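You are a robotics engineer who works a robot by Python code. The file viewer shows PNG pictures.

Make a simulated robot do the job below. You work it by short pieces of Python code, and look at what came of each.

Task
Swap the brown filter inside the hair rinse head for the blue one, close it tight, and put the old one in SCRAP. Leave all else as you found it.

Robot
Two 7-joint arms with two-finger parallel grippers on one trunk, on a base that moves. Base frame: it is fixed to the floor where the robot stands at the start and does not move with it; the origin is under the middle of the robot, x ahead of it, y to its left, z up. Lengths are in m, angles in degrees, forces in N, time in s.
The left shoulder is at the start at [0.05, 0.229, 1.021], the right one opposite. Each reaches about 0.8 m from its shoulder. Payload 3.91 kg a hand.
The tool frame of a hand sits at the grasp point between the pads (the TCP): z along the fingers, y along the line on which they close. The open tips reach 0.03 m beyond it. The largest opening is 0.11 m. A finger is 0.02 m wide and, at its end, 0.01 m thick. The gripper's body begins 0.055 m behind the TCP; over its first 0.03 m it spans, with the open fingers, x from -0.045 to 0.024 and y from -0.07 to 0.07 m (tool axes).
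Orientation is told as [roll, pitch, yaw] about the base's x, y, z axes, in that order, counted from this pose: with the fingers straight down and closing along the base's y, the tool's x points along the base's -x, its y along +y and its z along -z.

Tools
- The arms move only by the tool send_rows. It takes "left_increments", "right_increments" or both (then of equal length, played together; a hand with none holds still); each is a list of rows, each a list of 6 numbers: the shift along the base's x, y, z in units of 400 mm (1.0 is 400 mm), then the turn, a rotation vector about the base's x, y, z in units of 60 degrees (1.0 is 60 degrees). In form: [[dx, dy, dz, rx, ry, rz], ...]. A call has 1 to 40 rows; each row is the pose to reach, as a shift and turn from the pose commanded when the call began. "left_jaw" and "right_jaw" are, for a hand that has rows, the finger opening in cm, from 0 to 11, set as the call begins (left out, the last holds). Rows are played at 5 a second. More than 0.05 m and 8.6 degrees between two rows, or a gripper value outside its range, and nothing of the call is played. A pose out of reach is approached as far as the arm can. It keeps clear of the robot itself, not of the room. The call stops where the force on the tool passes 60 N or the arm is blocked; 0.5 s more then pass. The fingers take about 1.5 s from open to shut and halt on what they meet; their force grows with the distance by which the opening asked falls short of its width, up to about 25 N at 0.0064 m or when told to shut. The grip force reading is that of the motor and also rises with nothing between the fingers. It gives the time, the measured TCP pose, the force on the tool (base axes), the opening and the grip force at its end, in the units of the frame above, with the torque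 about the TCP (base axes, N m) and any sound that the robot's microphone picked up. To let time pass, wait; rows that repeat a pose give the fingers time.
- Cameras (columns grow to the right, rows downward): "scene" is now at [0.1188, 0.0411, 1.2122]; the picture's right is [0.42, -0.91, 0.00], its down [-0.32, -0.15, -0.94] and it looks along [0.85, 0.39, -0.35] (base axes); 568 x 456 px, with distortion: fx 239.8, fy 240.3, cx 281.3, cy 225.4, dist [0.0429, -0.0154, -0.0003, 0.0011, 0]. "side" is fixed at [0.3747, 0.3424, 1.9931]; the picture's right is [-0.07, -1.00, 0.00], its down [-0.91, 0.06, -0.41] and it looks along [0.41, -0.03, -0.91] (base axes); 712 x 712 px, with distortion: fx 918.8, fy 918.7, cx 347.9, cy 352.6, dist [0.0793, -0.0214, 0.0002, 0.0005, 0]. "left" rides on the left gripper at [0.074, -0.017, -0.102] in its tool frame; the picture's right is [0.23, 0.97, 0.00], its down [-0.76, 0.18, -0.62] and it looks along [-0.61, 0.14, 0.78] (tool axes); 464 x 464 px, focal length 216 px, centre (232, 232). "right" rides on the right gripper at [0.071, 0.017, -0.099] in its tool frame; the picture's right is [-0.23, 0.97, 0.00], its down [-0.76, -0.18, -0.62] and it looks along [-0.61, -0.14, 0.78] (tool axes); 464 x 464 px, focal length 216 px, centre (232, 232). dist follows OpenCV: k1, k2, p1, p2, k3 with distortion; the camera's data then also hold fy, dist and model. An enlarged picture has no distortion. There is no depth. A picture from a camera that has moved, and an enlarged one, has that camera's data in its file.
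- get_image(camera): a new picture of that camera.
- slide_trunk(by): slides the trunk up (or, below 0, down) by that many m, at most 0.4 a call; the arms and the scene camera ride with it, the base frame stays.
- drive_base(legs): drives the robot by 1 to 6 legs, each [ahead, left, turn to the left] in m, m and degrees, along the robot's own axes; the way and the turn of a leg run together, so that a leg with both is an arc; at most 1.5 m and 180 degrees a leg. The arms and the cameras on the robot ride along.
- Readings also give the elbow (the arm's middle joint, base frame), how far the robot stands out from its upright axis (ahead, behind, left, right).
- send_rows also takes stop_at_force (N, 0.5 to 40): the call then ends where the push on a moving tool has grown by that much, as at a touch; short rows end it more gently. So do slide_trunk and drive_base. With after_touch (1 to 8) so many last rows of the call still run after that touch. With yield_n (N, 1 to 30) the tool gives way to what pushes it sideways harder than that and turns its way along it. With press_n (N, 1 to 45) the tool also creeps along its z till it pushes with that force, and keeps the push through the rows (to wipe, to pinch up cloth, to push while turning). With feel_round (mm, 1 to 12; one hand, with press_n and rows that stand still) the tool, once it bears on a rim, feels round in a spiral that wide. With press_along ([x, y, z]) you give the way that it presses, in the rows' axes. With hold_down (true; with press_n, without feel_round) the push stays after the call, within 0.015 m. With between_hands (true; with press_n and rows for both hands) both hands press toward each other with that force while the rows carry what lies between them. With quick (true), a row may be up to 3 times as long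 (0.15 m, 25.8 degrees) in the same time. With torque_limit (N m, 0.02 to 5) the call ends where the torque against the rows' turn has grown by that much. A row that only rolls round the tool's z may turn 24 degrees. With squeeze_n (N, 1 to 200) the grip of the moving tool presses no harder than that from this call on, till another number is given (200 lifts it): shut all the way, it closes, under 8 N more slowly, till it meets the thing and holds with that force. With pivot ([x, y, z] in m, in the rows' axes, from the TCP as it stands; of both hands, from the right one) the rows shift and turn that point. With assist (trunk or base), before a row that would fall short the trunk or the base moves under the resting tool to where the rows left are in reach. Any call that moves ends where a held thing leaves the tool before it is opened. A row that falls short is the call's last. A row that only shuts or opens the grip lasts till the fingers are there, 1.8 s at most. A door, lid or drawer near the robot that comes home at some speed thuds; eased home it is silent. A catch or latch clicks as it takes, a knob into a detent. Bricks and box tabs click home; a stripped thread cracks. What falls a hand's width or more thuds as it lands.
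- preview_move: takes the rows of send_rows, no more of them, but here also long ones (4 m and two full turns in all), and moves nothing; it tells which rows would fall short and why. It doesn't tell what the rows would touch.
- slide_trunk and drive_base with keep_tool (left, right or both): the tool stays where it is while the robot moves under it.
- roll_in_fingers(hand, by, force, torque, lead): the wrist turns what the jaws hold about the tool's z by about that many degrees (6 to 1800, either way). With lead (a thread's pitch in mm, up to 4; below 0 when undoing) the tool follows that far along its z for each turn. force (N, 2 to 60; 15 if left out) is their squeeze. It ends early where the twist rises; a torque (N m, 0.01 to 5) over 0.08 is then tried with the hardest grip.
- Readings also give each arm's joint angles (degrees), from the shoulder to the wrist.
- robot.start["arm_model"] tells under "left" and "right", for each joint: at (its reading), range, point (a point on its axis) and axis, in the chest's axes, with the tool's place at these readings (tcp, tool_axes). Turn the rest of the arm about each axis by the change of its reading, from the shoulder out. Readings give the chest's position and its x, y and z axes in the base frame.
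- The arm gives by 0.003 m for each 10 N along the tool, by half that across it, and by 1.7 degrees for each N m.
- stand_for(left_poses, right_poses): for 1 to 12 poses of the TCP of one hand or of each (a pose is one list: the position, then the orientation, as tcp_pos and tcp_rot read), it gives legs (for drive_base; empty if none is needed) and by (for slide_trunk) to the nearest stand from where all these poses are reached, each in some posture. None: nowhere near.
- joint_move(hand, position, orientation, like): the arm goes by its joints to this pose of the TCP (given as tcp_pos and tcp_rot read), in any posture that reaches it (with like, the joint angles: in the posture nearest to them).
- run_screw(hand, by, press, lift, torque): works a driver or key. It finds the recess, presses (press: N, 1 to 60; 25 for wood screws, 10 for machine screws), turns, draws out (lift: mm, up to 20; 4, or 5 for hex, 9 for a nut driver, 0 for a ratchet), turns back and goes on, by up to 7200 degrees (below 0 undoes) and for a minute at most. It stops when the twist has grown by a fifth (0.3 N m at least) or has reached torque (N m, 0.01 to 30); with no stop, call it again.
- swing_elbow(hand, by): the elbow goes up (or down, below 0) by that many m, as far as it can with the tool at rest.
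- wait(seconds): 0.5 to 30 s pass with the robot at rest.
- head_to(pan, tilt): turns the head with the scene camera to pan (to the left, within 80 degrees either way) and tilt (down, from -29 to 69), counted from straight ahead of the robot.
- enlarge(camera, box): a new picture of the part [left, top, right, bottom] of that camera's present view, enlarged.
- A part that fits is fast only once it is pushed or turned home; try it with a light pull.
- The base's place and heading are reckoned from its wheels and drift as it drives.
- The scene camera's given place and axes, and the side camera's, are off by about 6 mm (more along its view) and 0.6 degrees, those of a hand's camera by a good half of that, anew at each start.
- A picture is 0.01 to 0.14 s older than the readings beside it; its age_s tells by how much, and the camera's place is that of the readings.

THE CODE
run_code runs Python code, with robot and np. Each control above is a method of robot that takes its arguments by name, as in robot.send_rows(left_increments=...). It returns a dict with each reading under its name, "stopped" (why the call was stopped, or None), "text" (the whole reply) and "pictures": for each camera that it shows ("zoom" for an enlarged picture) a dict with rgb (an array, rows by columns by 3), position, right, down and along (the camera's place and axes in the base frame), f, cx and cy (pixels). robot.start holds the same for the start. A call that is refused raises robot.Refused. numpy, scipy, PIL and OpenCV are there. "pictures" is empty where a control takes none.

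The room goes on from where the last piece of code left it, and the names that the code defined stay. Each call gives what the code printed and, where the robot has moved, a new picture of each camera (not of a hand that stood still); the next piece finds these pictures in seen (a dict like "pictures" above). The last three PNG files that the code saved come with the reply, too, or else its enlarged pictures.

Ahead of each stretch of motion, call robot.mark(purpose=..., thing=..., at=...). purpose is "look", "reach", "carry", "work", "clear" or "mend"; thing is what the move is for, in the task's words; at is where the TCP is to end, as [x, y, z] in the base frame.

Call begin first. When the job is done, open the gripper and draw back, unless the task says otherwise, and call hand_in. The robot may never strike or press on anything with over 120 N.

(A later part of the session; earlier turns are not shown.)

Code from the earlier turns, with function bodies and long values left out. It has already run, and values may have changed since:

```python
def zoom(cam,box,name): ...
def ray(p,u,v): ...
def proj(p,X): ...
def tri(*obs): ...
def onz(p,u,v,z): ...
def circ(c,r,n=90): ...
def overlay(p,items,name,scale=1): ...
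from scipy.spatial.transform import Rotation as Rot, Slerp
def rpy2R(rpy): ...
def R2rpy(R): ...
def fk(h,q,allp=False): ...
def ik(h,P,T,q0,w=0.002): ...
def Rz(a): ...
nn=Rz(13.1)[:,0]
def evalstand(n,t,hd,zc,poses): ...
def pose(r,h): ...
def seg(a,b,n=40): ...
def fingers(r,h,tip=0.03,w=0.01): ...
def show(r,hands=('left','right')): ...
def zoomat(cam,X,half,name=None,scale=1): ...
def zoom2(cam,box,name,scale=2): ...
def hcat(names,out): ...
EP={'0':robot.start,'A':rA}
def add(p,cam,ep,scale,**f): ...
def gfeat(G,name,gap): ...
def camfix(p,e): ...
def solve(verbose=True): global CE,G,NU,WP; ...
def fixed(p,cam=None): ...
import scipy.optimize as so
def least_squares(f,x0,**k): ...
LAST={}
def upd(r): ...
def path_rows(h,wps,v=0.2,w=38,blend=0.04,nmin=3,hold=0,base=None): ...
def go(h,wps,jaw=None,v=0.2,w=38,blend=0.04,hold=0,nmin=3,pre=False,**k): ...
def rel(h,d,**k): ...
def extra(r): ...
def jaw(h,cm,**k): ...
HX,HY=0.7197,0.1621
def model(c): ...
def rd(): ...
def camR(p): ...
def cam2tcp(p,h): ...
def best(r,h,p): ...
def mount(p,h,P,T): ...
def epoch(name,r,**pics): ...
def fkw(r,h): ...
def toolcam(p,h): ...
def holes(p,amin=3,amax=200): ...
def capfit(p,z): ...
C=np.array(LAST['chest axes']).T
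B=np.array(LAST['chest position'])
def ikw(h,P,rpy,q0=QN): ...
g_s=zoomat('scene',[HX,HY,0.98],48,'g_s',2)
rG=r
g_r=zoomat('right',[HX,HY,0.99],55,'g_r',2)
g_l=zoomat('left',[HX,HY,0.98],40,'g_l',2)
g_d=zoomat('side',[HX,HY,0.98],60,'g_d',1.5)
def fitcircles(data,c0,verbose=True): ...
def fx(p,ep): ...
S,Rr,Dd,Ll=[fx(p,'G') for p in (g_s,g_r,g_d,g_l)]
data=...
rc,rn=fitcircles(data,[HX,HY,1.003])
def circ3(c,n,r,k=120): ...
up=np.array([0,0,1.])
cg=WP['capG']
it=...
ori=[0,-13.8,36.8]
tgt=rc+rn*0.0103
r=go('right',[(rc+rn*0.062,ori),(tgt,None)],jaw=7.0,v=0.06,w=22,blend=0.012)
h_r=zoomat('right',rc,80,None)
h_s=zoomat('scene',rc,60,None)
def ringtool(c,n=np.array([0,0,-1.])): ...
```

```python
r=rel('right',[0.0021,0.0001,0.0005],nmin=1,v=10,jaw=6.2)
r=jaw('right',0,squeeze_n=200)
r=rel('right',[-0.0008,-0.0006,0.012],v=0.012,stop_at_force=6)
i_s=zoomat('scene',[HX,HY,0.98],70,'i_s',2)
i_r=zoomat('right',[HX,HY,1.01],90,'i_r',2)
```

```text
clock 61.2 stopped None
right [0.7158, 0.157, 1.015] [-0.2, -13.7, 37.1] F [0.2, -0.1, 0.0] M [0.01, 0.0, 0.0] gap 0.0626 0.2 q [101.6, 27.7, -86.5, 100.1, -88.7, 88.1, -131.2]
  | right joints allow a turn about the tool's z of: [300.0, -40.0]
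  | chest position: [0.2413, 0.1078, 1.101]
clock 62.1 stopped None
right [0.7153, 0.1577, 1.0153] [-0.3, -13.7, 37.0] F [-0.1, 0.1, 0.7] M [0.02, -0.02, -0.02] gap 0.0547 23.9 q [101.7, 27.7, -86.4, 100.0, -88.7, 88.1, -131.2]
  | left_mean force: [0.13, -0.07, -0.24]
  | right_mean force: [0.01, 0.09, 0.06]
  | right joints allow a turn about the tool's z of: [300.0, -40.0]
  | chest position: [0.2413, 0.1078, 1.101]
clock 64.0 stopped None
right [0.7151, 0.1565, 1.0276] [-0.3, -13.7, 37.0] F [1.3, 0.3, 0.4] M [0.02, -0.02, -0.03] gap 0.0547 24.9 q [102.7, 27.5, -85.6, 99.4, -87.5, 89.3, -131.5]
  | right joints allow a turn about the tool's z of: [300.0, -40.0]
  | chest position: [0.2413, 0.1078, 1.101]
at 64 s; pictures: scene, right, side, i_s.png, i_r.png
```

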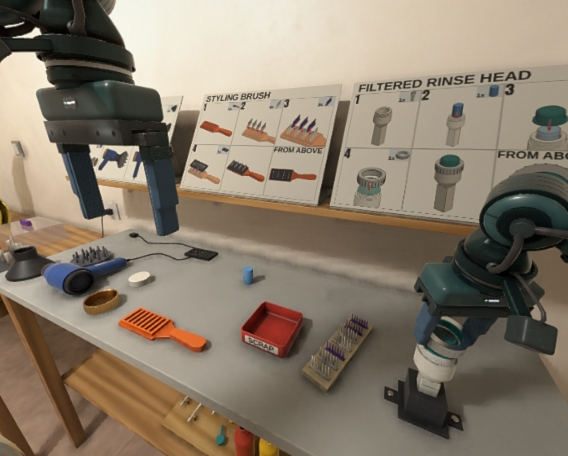

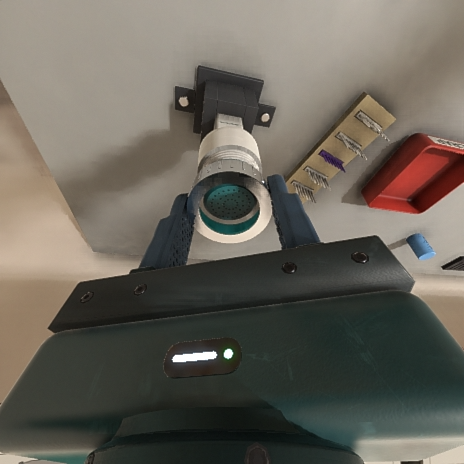

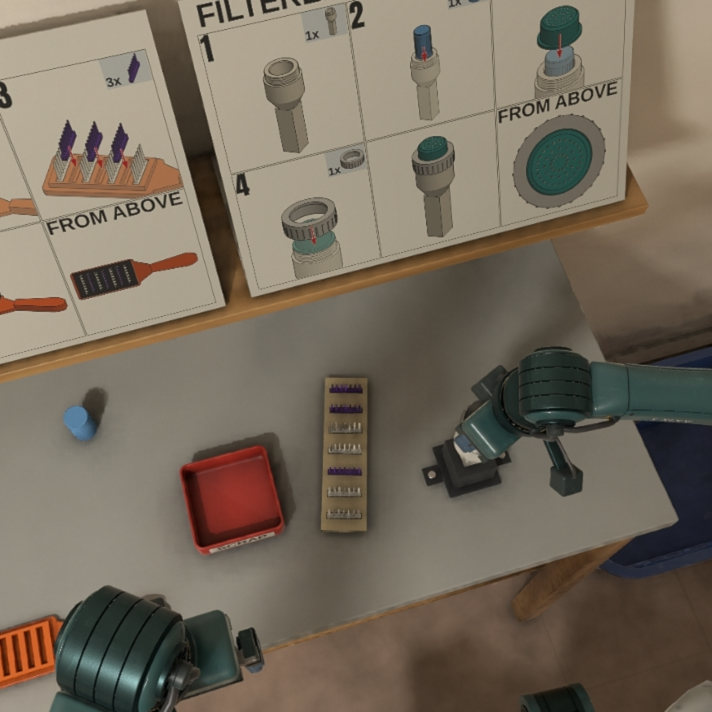

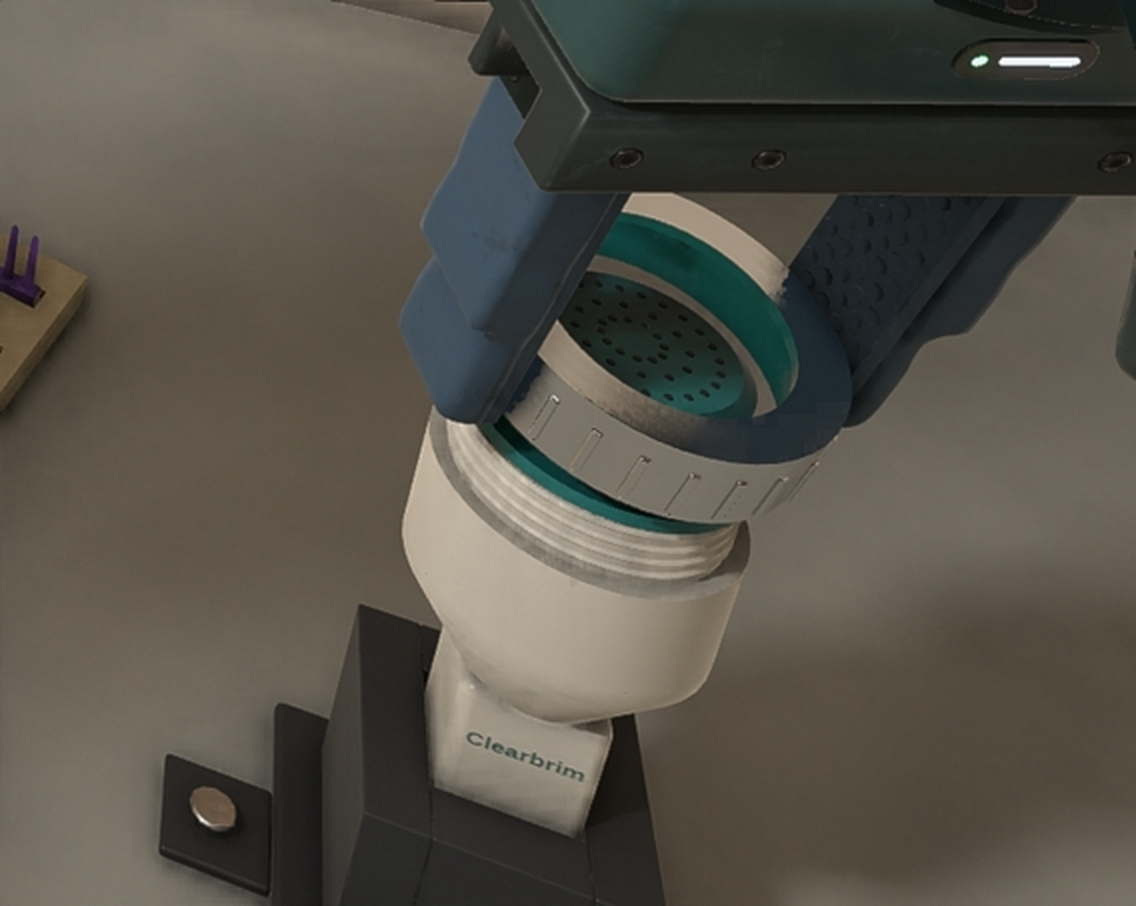

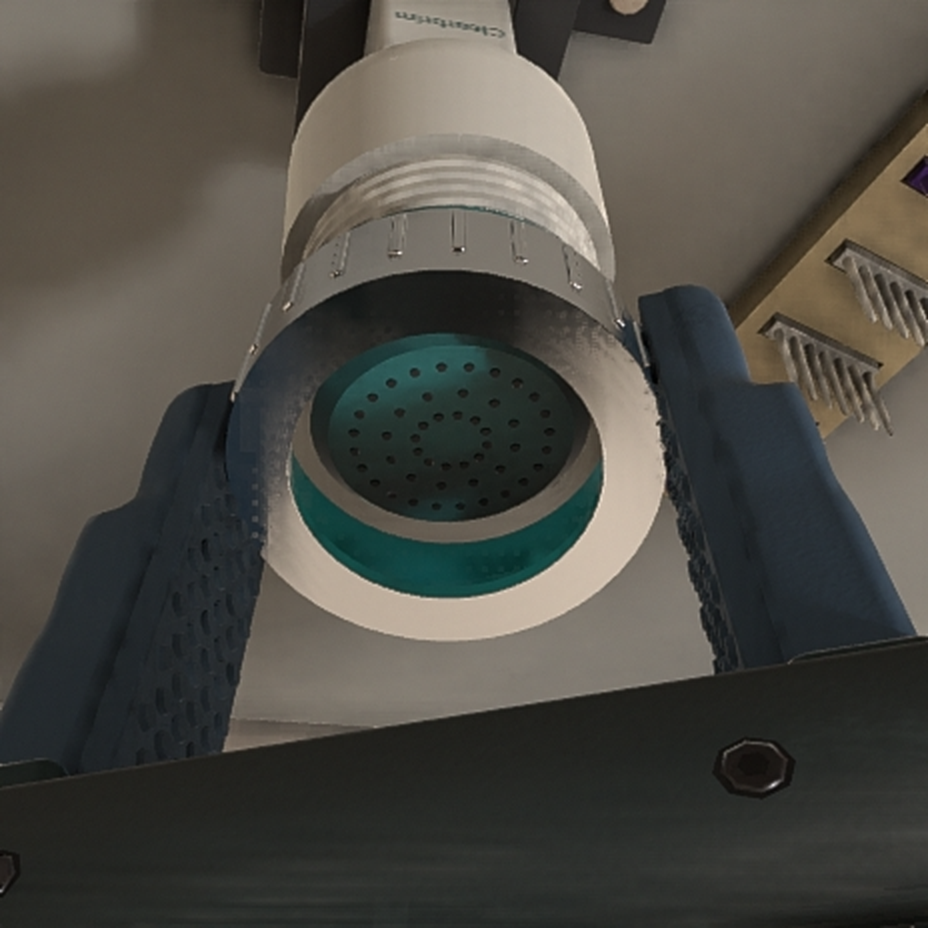

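```python
P,T=pose(LAST,'right')
robot.mark(purpose='carry',thing='ring of the hair rinse head',at=[0.70,-0.08,1.075])
r=go('right',[(P+[0,0,0.045],None),([0.70,-0.08,1.075],[0,0,20])],v=0.09,blend=0.015); rJ=r
j_s=zoomat('scene',[HX,HY,0.98],48,'j_s',2)
j_d=zoomat('side',[HX,HY,0.98],60,'j_d',1.5)
P,T=pose(LAST,'right'); j_r=zoomat('right',P+T@[0,0,0.015],80)
overlay(toolcam(j_r,'right'),ringtool([0,0,0.0103]),'o1',2)
```

```text
clock 68.0 stopped None
right [0.6999, -0.0805, 1.0732] [0.0, -0.1, 19.8] F [0.5, 0.2, 0.1] M [0.02, 0.03, 0.01] gap 0.0547 24.9 q [108.9, 60.5, -82.6, 107.1, -73.4, 109.6, -136.9]
  | right joints allow a turn about the tool's z of: [310.0, -30.0]
  | chest position: [0.2414, 0.1078, 1.1011]
at 68 s; pictures: scene, right, side, j_s.png, j_d.png, o1.png
```

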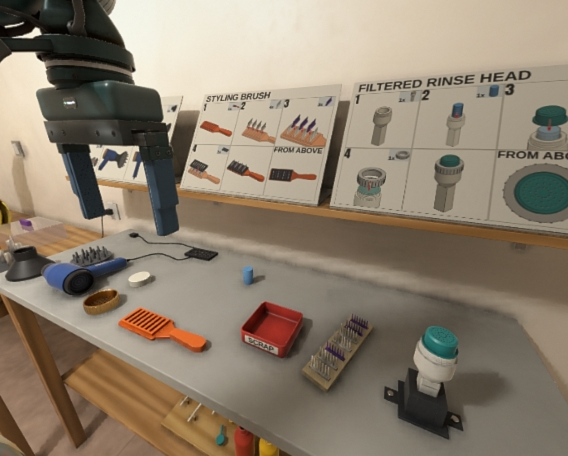

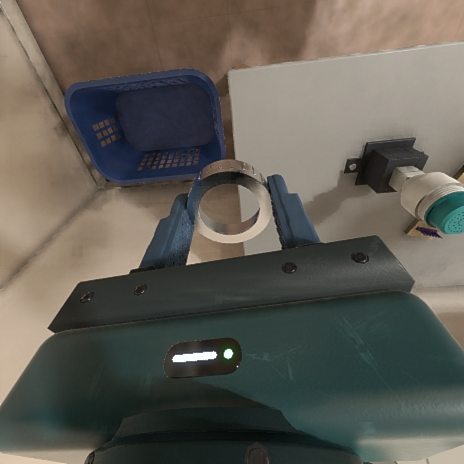

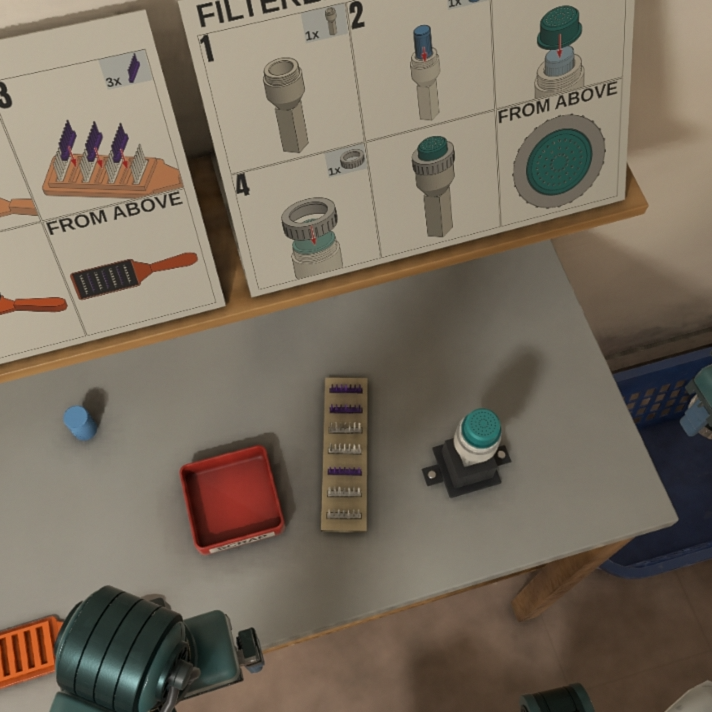

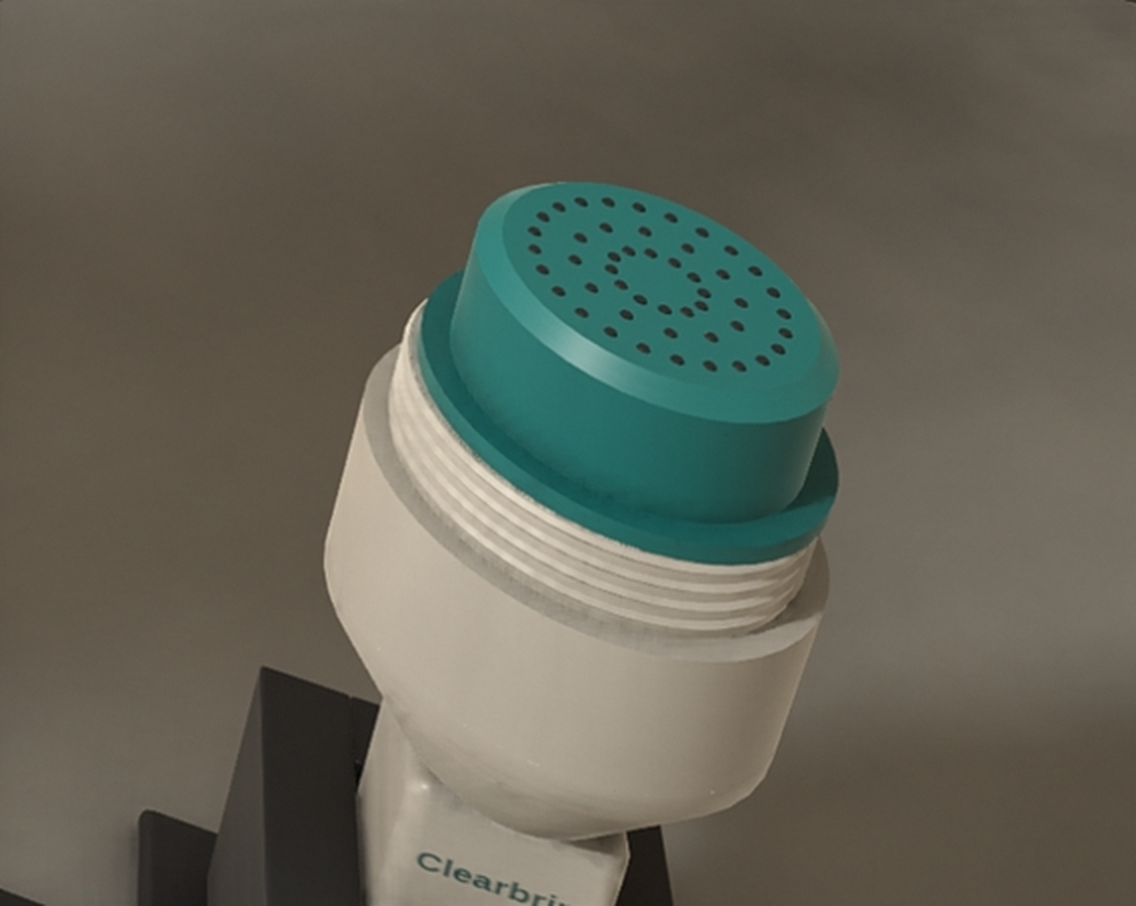

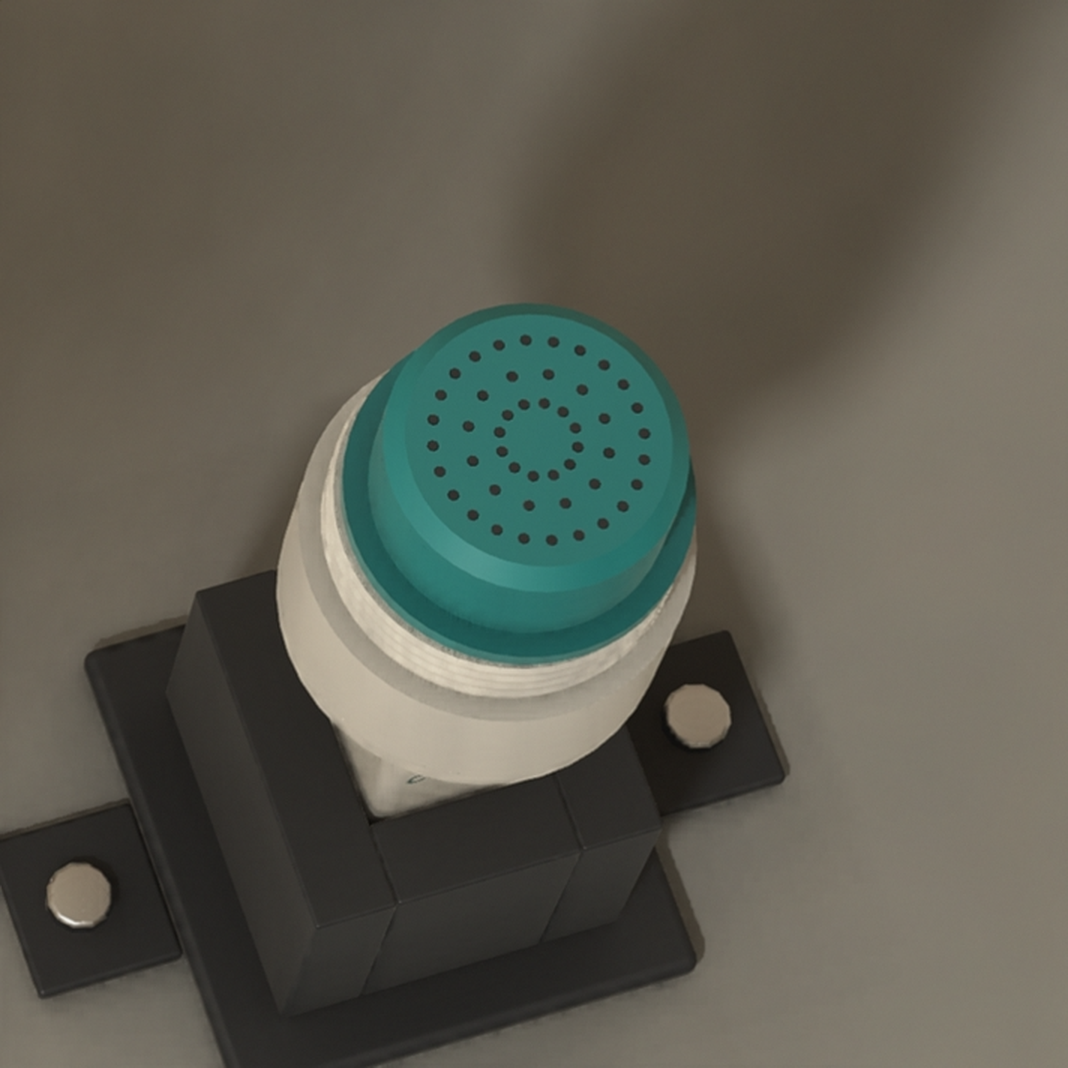

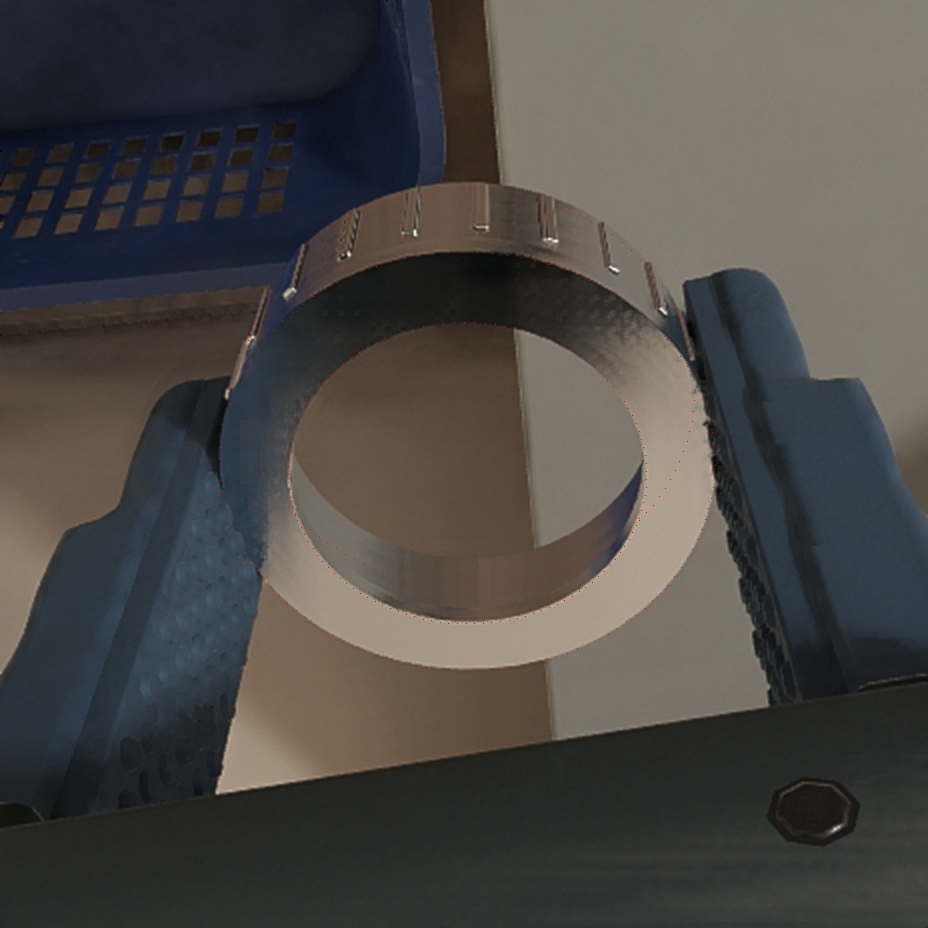

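```python
capJ=tri((fx(j_s,'G'),659/2-.25,281/2-.25),(fixed(j_d),539/1.5-.17,440/1.5-.17)); print(capJ)
q0=np.array(LAST['left_joint angles'])
qt,e,er=ikw('left',[0.7205,0.1625,1.075],[0,0,13]); print(qt,e)
for s in np.linspace(0,1,11):
    p,R,pts=fk('left',q0+(qt-q0)*s,True); p=C@p+B; R=C@R
    ext=np.array([p+R@np.array(a) for a in [(0,.065,.03),(0,-.065,.03),(-.045,.07,-.055),(-.045,-.07,-.055),(.1,-.02,-.09)]])
    print(p,np.round(R2rpy(R)),'low',round(ext[:,2].min(),3),'depth',round((ext@nn).max(),3),'elbow',C@pts[3]+B)
```

```text
(array([0.7213, 0.1619, 1.0067]), [0.0001, 0.0001])
[ 114.6959   -0.5576  -96.2338   63.619   -65.0643   95.3872 -115.8783] 2.6307822942553694e-07
[0.4512 0.4674 1.2178] [-0. -0. 13.] low 1.188 depth 0.591 elbow [0.1909 0.5746 1.3016]
[0.4463 0.5297 1.2069] [-15.  -2.  25.] low 1.161 depth 0.607 elbow [0.161  0.6091 1.2399]
[0.4558 0.573  1.1744] [-30.   1.  32.] low 1.116 depth 0.629 elbow [0.1599 0.6343 1.1719]
[0.4874 0.5879 1.1324] [-41.   7.  33.] low 1.068 depth 0.666 elbow [0.188  0.6487 1.1093]
[0.5387 0.5694 1.0954] [-49.  14.  30.] low 1.029 depth 0.717 elbow [0.2407 0.6507 1.0629]
[0.598  0.5187 1.073 ] [-53.  18.  23.] low 1.007 depth 0.77 elbow [0.3089 0.6389 1.0403]
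[0.6507 0.4432 1.0664] [-51.  21.  17.] low 1.002 depth 0.808 elbow [0.3813 0.6127 1.0443]
[0.6865 0.3559 1.0689] [-43.  22.  12.] low 1.007 depth 0.823 elbow [0.4462 0.5721 1.0731]
[0.7045 0.2722 1.072 ] [-31.  19.  11.] low 1.016 depth 0.816 elbow [0.4942 0.5185 1.1199]
[0.7124 0.2055 1.0721] [-16.  12.  12.] low 1.027 depth 0.798 elbow [0.5191 0.4543 1.1752]
[0.7205 0.1625 1.075 ] [-0. -0. 13.] low 1.045 depth 0.784 elbow [0.5193 0.383  1.2284]
at 68 s; pictures: none, as the robot has not moved
```

```python
qt,e,er=ikw('left',[0.715,0.175,1.10],[0,0,13])
robot.mark(purpose='reach',thing='spray cap of the hair rinse head',at=[0.7213,0.1619,1.0215])
r=upd(robot.joint_move(hand='left',position=[0.715,0.175,1.10],orientation=[0,0,13],like=[float(x) for x in qt])); show(r); extra(r)
if not r['stopped']:
    r=go('left',[([0.7213,0.1619,1.05],[0,0,13])],jaw=5.4,v=0.08); rK=r
    k_l=zoomat('left',[HX,HY,0.97],90,'k_l',2); k_s=zoomat('scene',[HX,HY,1.0],100,'k_s',2)
```

```text
Traceback (most recent call last):
  File "code32", line 4, in <module>
    r=upd(robot.joint_move(hand='left',position=[0.715,0.175,1.10],orientation=[0,0,13],like=[float(x) for x in qt])); show(r); extra(r)
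          ~~~~~~~~~~~~~~~~^^^^^^^^^^^^^^^^^^^^^^^^^^^^^^^^^^^^^^^^^^^^^^^^^^^^^^^^^^^^^^^^^^^^^^^^^^^^^^^^^^^^^^^^^^
Refused: it found no way there; nothing moved
at 68 s; pictures: scene, side
```

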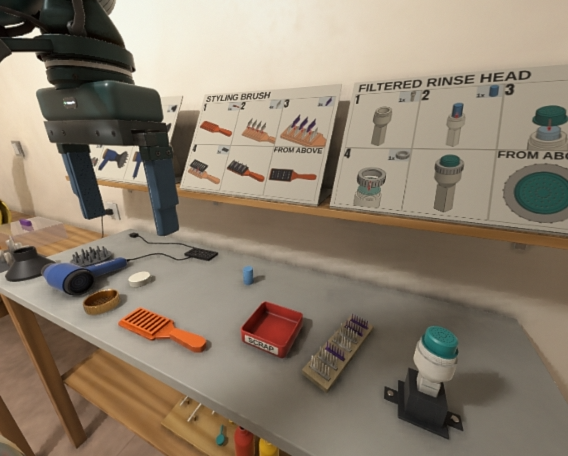

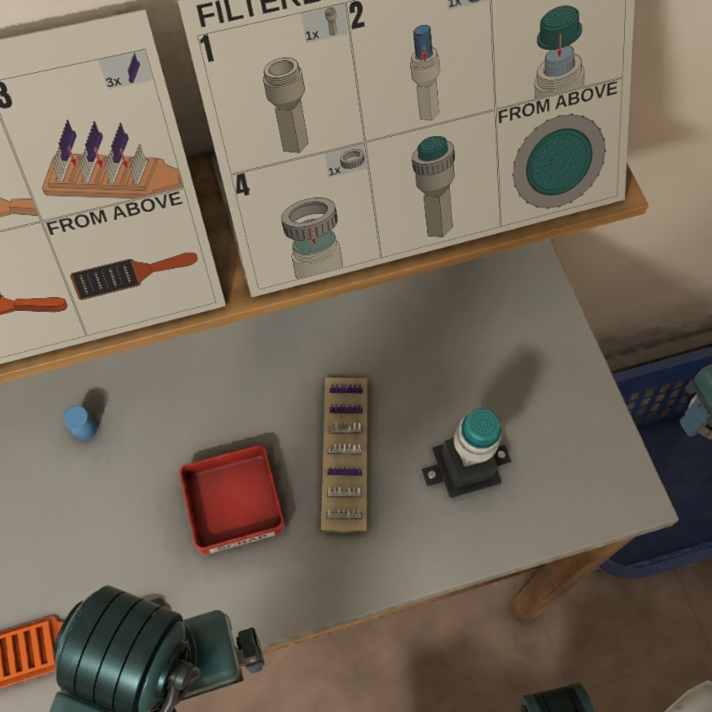

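```python
go('left',[([0.715,0.175,1.10],[0,0,13]),([0.7213,0.1619,1.05],None)],pre=True)
P0,_=pose(LAST,'left')
for tg in ([0.715,0.175,1.10],[0.68,0.25,1.08],[0.64,0.32,1.08],[0.60,0.38,1.08],[0.56,0.42,1.08]):
    qt,e,er=ikw('left',tg,[0,0,13]); ps=np.array([C@fk('left',q0+(qt-q0)*s)[0]+B for s in np.linspace(0,1,21)])
    d=np.array(tg)-P0; d/=np.linalg.norm(d); dev=np.linalg.norm((ps-P0)-np.outer((ps-P0)@d,d),axis=1)
    print(tg,np.round(qt),'dev',dev.max().round(3),'sync dev',np.linalg.norm(ps-np.linspace(P0,tg,21),axis=1).max().round(3),'sink',(tg[2]-ps[:,2].min()).round(3))
```

```text
14 left hand would fall short: row 7, 8, 9, 10, 11, 12, 13, 14 (row 7: joint 2 at its end (1 is at the shoulder); short by 0.012 m and 0.0 degrees; another posture of the arm reaches the last pose; with assist the robot looks for a place from which the rows are in reach)
[0.715, 0.175, 1.1] [ 119.    1.  -99.   64.  -60.   96. -118.] dev 0.175 sync dev 0.225 sink 0.016
[0.68, 0.25, 1.08] [ 117.   18.  -96.   84.  -65.   95. -114.] dev 0.153 sync dev 0.19 sink 0.001
[0.64, 0.32, 1.08] [ 120.   32.  -98.   97.  -64.   95. -116.] dev 0.135 sync dev 0.158 sink 0.001
[0.6, 0.38, 1.08] [ 125.   45. -103.  106.  -63.   96. -120.] dev 0.124 sync dev 0.135 sink 0.002
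[0.56, 0.42, 1.08] [ 133.   54. -109.  113.  -62.   96. -124.] dev 0.116 sync dev 0.12 sink 0.003
at 68 s; pictures: scene, side
```

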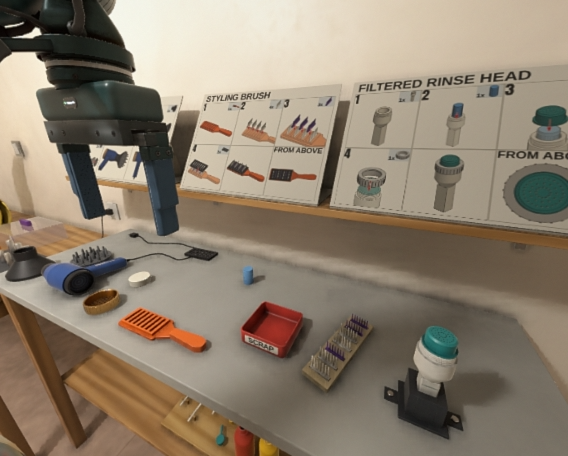

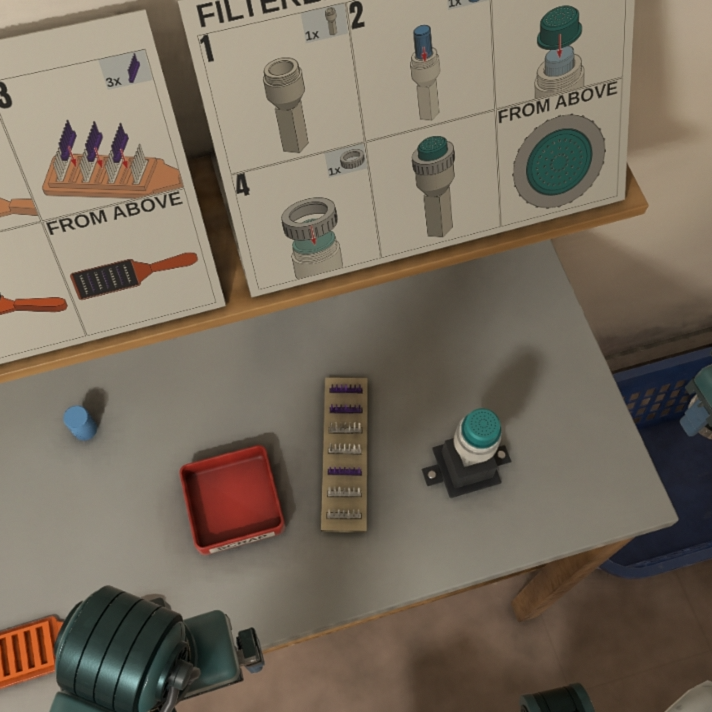

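```python
robot.mark(purpose='reach',thing='spray cap of the hair rinse head',at=[0.7213,0.1619,1.0215])
ok=False
for tg in ([0.65,0.29,1.10],[0.62,0.34,1.10],[0.58,0.39,1.10]):
    qt,e,er=ikw('left',tg,[0,0,13])
    try:
        r=upd(robot.joint_move(hand='left',position=tg,orientation=[0,0,13],like=[float(x) for x in qt])); show(r); extra(r); ok=True; break
    except robot.Refused as ex: print(tg,ex)
if ok and not r['stopped'] and LAST['left_joint angles'][1]<80:
    r=go('left',[([0.7213,0.1619,1.08],[0,0,13]),([0.7213,0.1619,1.05],None)],jaw=5.4,v=0.12,blend=0.02); rK=r
    k_l=zoomat('left',[HX,HY,0.97],90,'k_l',2); k_s=zoomat('scene',[HX,HY,1.0],100,'k_s',2)
```

```text
[0.65, 0.29, 1.1] it found no way there; nothing moved
[0.62, 0.34, 1.1] it found no way there; nothing moved
clock 72.6 stopped None
left [0.5789, 0.3899, 1.0997] [-0.2, 0.0, 13.2] F [0.6, 0.6, 0.4] M [-0.03, 0.02, -0.01] gap 0.1101 0.1 q [128.0, 47.9, -101.3, 107.9, -60.8, 98.5, -120.0]
right [0.7, -0.08, 1.0731] [0.0, -0.1, 19.8] F [0.1, 0.3, -0.6] M [-0.01, 0.0, 0.02] gap 0.0547 24.7 q [109.3, 60.5, -83.2, 107.1, -73.3, 109.3, -137.0]
  | chest position: [0.2413, 0.108, 1.101]
clock 76.0 stopped None
left [0.7227, 0.1628, 1.0498] [0.1, 0.1, 12.8] F [-0.2, 0.2, 0.7] M [0.0, 0.0, 0.01] gap 0.0538 0.1 q [115.5, -0.6, -101.9, 65.7, -62.0, 90.3, -116.3]
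  | left joints allow a turn about the tool's z of: [60.0, -310.0]
  | chest position: [0.2426, 0.1086, 1.1013]
at 76 s; pictures: scene, left, side, k_l.png, k_s.png
```

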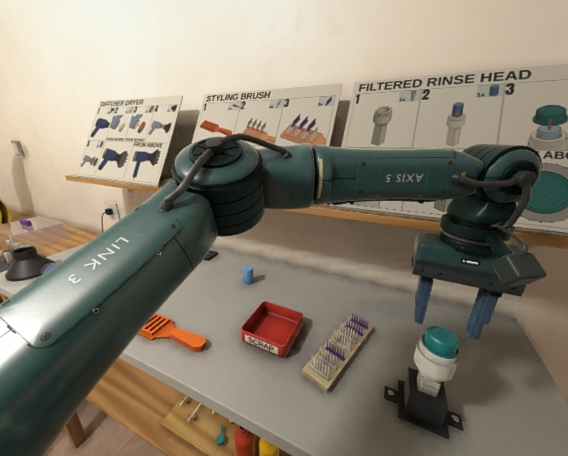

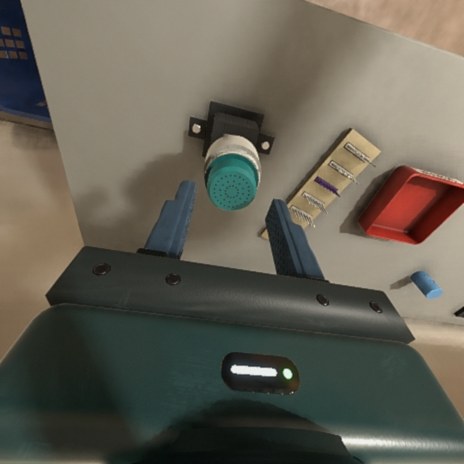

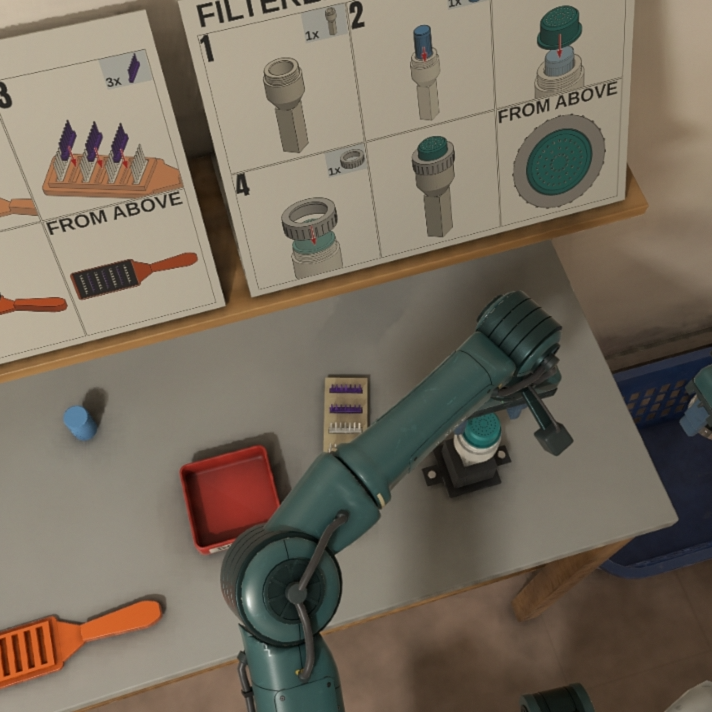

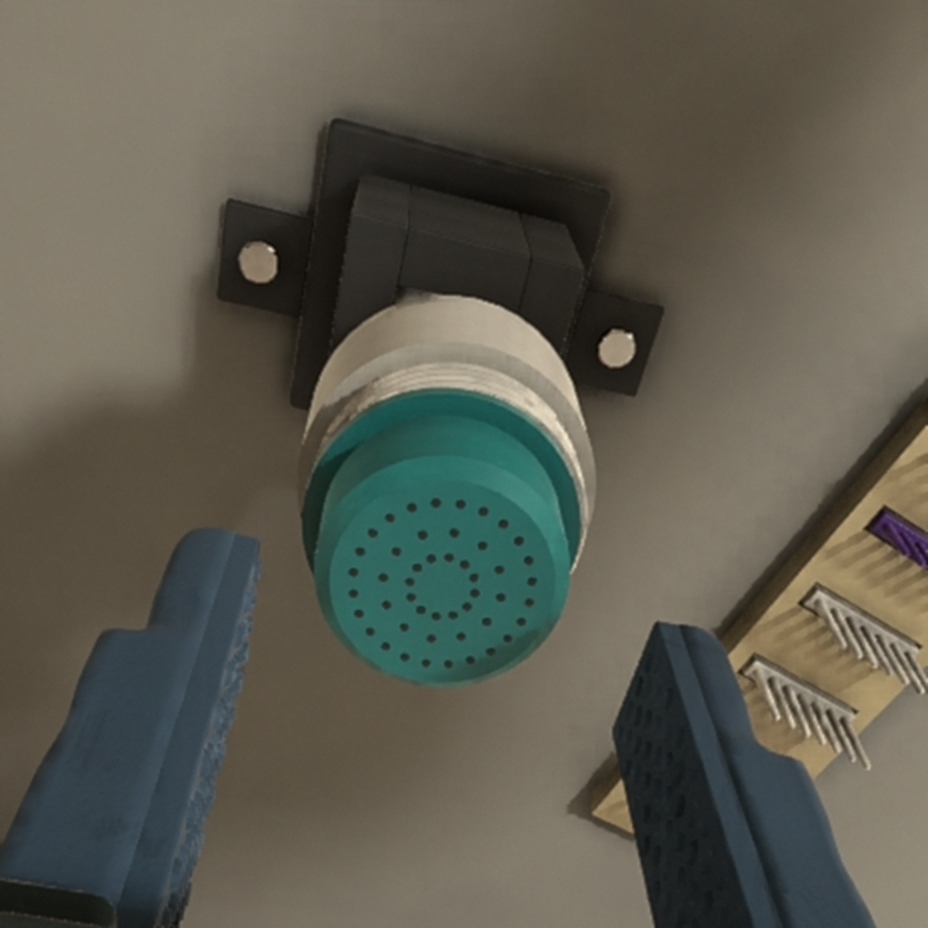

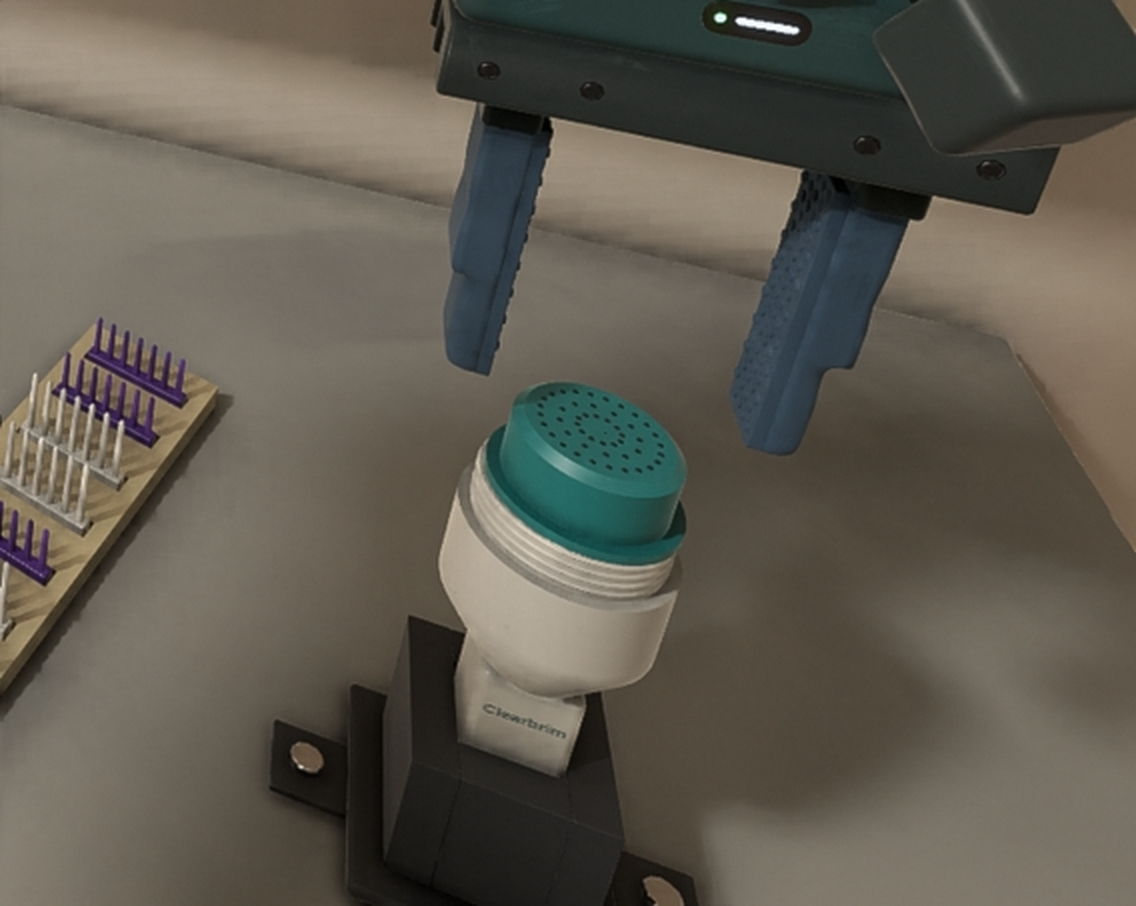

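```python
k_b=zoomat('left',[0.801,0.649,0.88],32,'k_b',2)
epoch('K',rK,left=[k_l,k_b])
add(k_l,'left','K',2,capJ=(442,587),boltL=(617,348),boltR=(258,262),blkL=(584,269),gl_mn=(260,540),gl_pn=(657,621),gl_pf=(612,730))
add(k_s,'scene','K',2,capJ=(599,430),boltL=(307,757),blkLB=(410,616),blkR=(624,838),gl_s3=(488,70),gl_s2=(592,91),gl_s1=(867,145),gl_s0=(991,169),gl_pn=(488,376),gl_mn=(748,448),gl_mf=(729,396))
add(j_d,'side','K',1.5,capJ=(539,440))
solve()
PK=EP['K']['left_tcp_pos']+NU['K','left'][:3]; TK=Rot.from_rotvec(NU['K','left'][3:]).as_matrix()@rpy2R(EP['K']['left_tcp_rot']); print(PK,R2rpy(TK),TK.T@(WP['capJ']-PK))
c=WP['capJ']; bc=np.array([0.7206,0.1624])
def capm(c): return [(circ(c,0.0168),'yellow'),(circ(c-[0,0,.003],0.0197),'yellow'),(circ(c-[0,0,.018],0.0197),'yellow'),(circ(c-[0,0,.018],0.0228),'red'),(circ(c-[0,0,.021],0.0228),'red')]
def bodym(b): return [(circ([*b,0.974],0.026),'blue'),(circ([*b,0.9856],0.0232),'blue')]
overlay(fx(j_s,'G'),capm(c)+bodym(bc),'o1',2)
```

```text
K left [0.7227, 0.1628, 1.0498] [0.7236 0.159  1.0494]
scene [1.2051 7.1396 8.885 ] [ 0.1256 -0.0227 -0.2699]
side [2.4401 1.122  8.2873] [-0.0726  0.1008 -0.1586]
left [-1.6316 -1.0243 -7.1161] [0.1643 0.1962 0.3611]
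right [  0.7521   1.5355 -11.4947] [-0.3106  0.1468 -0.4446]
G [ 0.0233 -0.0636  0.0252  0.0459  0.0304  0.0097  0.0008] [0.0002 0.0019 0.0001 0.0001 0.0019 0.0001 0.0001] odo [-0.0006 -0.0006  0.0021]
blkL [0.6907 0.1814 0.8998] [0.0003 0.0003 0.002 ]
blkLB [0.7398 0.1924 0.8999] [0.0004 0.0003 0.002 ]
blkR [0.7018 0.1323 0.9001] [0.0004 0.0003 0.002 ]
blue [0.8012 0.6495 0.9003] [0.0009 0.0012 0.0022]
boltL [0.7102 0.2082 0.8562] [0.0004 0.0003 0.002 ]
boltR [0.7312 0.1163 0.8562] [0.0004 0.0003 0.002 ]
cap [0.7208 0.1624 1.0063] [0.0003 0.0003 0.002 ]
capG [0.7203 0.1617 1.0064] [0.0004 0.0003 0.002 ]
capJ [0.7217 0.1613 1.0059] [0.0004 0.0003 0.002 ]
rms 0.5820007045019823 [('right', 'A', 'gr_pf', array([ 0. , -2.3]))]
{('0', 'left'): array([-0. ,  0. , -0.2]), ('0', 'right'): array([ 0.2, -0.1, -0.1]), ('0', 'scene'): array([-0.2,  0.1,  0.2]), ('A', 'left'): array([ 0.2,  0.4, -0. ]), ('A', 'right'): array([ 0.5, -0.3,  0.2]), ('A', 'scene'): array([ 0. , -0.1, -0.1]), ('B', 'right'): array([ 0.1, -0.9,  0. ]), ('B', 'scene'): array([ 0.1, -0. ,  0. ]), ('G', 'left'): array([0. , 0.1, 0. ]), ('G', 'right'): array([-0.6, -0.6, -0.2]), ('G', 'scene'): array([ 0. ,  0.1, -0. ]), ('K', 'left'): array([-0.3,  1.4,  0.3]), ('K', 'scene'): array([ 0.1, -0.1, -0.1])}
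[0.7228 0.1623 1.0499] [ 0.1253  0.0901 12.7447] [ 0.0012 -0.0008  0.044 ]
at 76 s; pictures: k_b.png, o1.png
```

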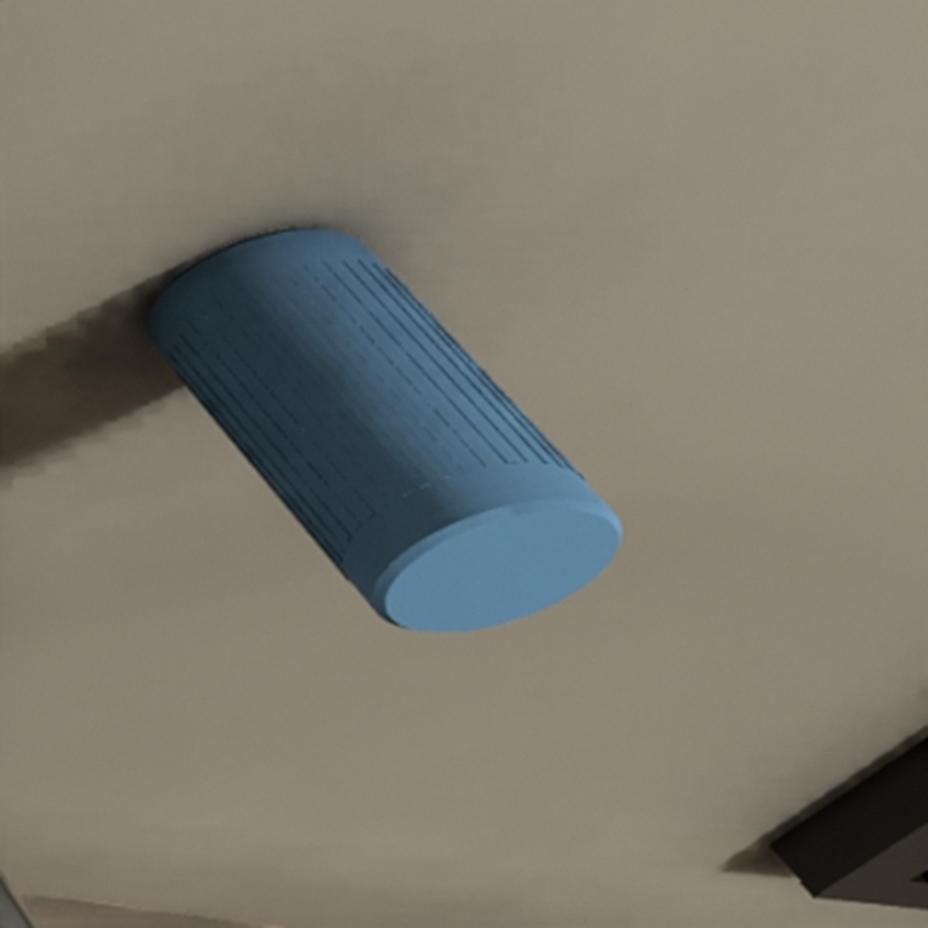

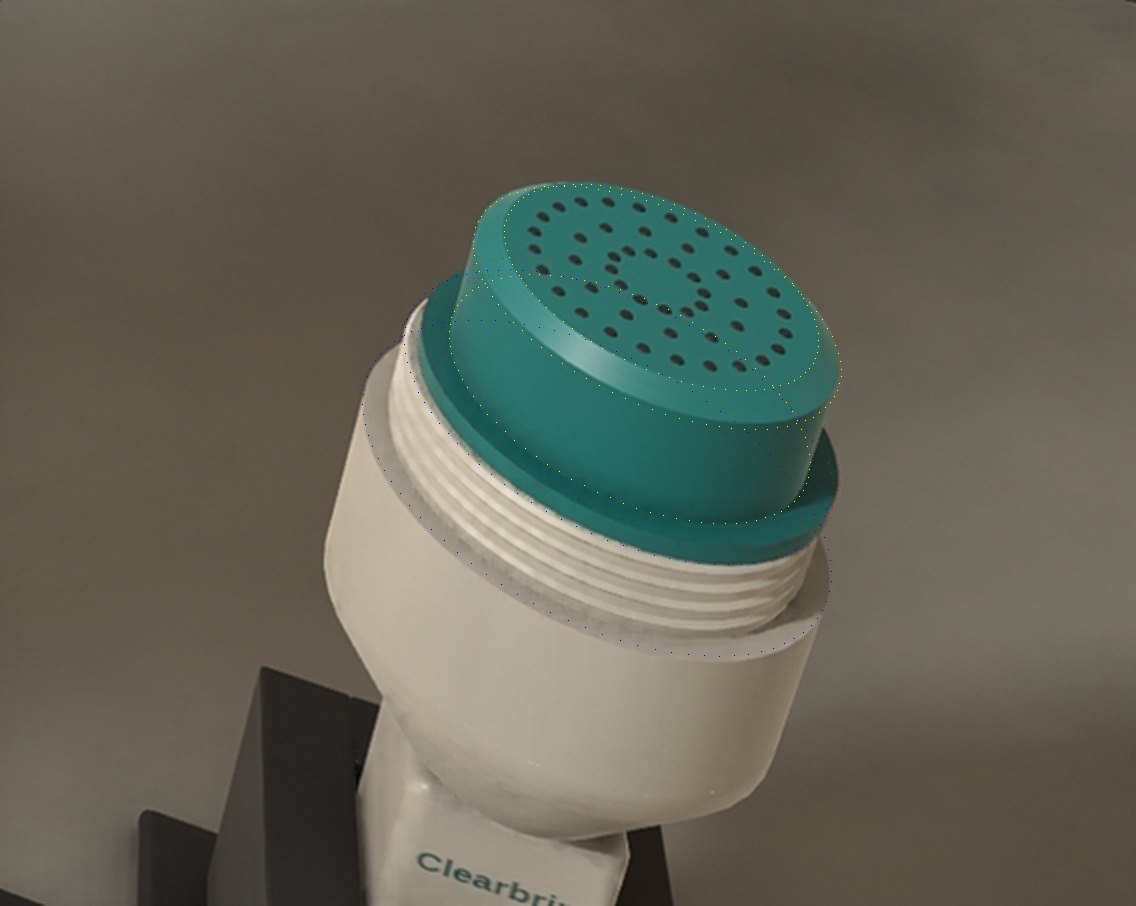

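```python
add(k_b,'left','K',2,blue=(503,572))
r=rel('left',np.r_[WP['capJ'][:2],1.021]-PK,v=0.07)
r=jaw('left',0,squeeze_n=15); rCapGrip=r
robot.mark(purpose='carry',thing='spray cap of the hair rinse head',at=[0.613,0.264,0.887])
r=rel('left',[0,0,0.032],v=0.025,stop_at_force=5); rL=r
l_s=zoomat('scene',[HX,HY,1.0],70,'l_s',2)
P,T=pose(LAST,'left'); l_l=zoomat('left',P+T@[0,0,0.03],80,'l_l',2)
print(capfit(toolcam(l_l,'left'),0.015))
```

```text
clock 77.4 stopped None
left [0.721, 0.1603, 1.0214] [0.1, 0.1, 12.8] F [-0.6, -0.7, -0.1] M [0.02, 0.01, 0.0] gap 0.0538 0.1 q [113.8, -0.3, -104.4, 68.5, -62.7, 86.4, -115.2]
  | left joints allow a turn about the tool's z of: [60.0, -310.0]
  | chest position: [0.2419, 0.1079, 1.1008]
clock 78.4 stopped None
left [0.721, 0.1604, 1.0214] [0.1, 0.1, 12.8] F [0.3, 0.0, 0.7] M [-0.01, -0.02, 0.03] gap 0.0385 13.6 q [113.8, -0.3, -104.4, 68.5, -62.7, 86.4, -115.2]
  | left_mean force: [-0.13, 0.05, 0.18]
  | right_mean force: [-0.03, -0.05, -0.25]
  | left joints allow a turn about the tool's z of: [60.0, -310.0]
  | chest position: [0.2418, 0.1079, 1.1008]
clock 80.6 stopped None
left [0.7218, 0.1616, 1.0533] [0.1, 0.1, 12.8] F [0.2, -0.3, 0.2] M [-0.01, 0.0, -0.05] gap 0.0385 13.7 q [116.2, -0.8, -102.2, 65.6, -61.2, 90.3, -116.4]
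  | left joints allow a turn about the tool's z of: [60.0, -310.0]
  | chest position: [0.2418, 0.1079, 1.1008]
(array([ 0.0005, -0.0001]), np.float64(0.013472440402096558), 24, np.float64(1.3887725859301914e-05))
at 81 s; pictures: scene, left, side, l_s.png, l_l.png
```

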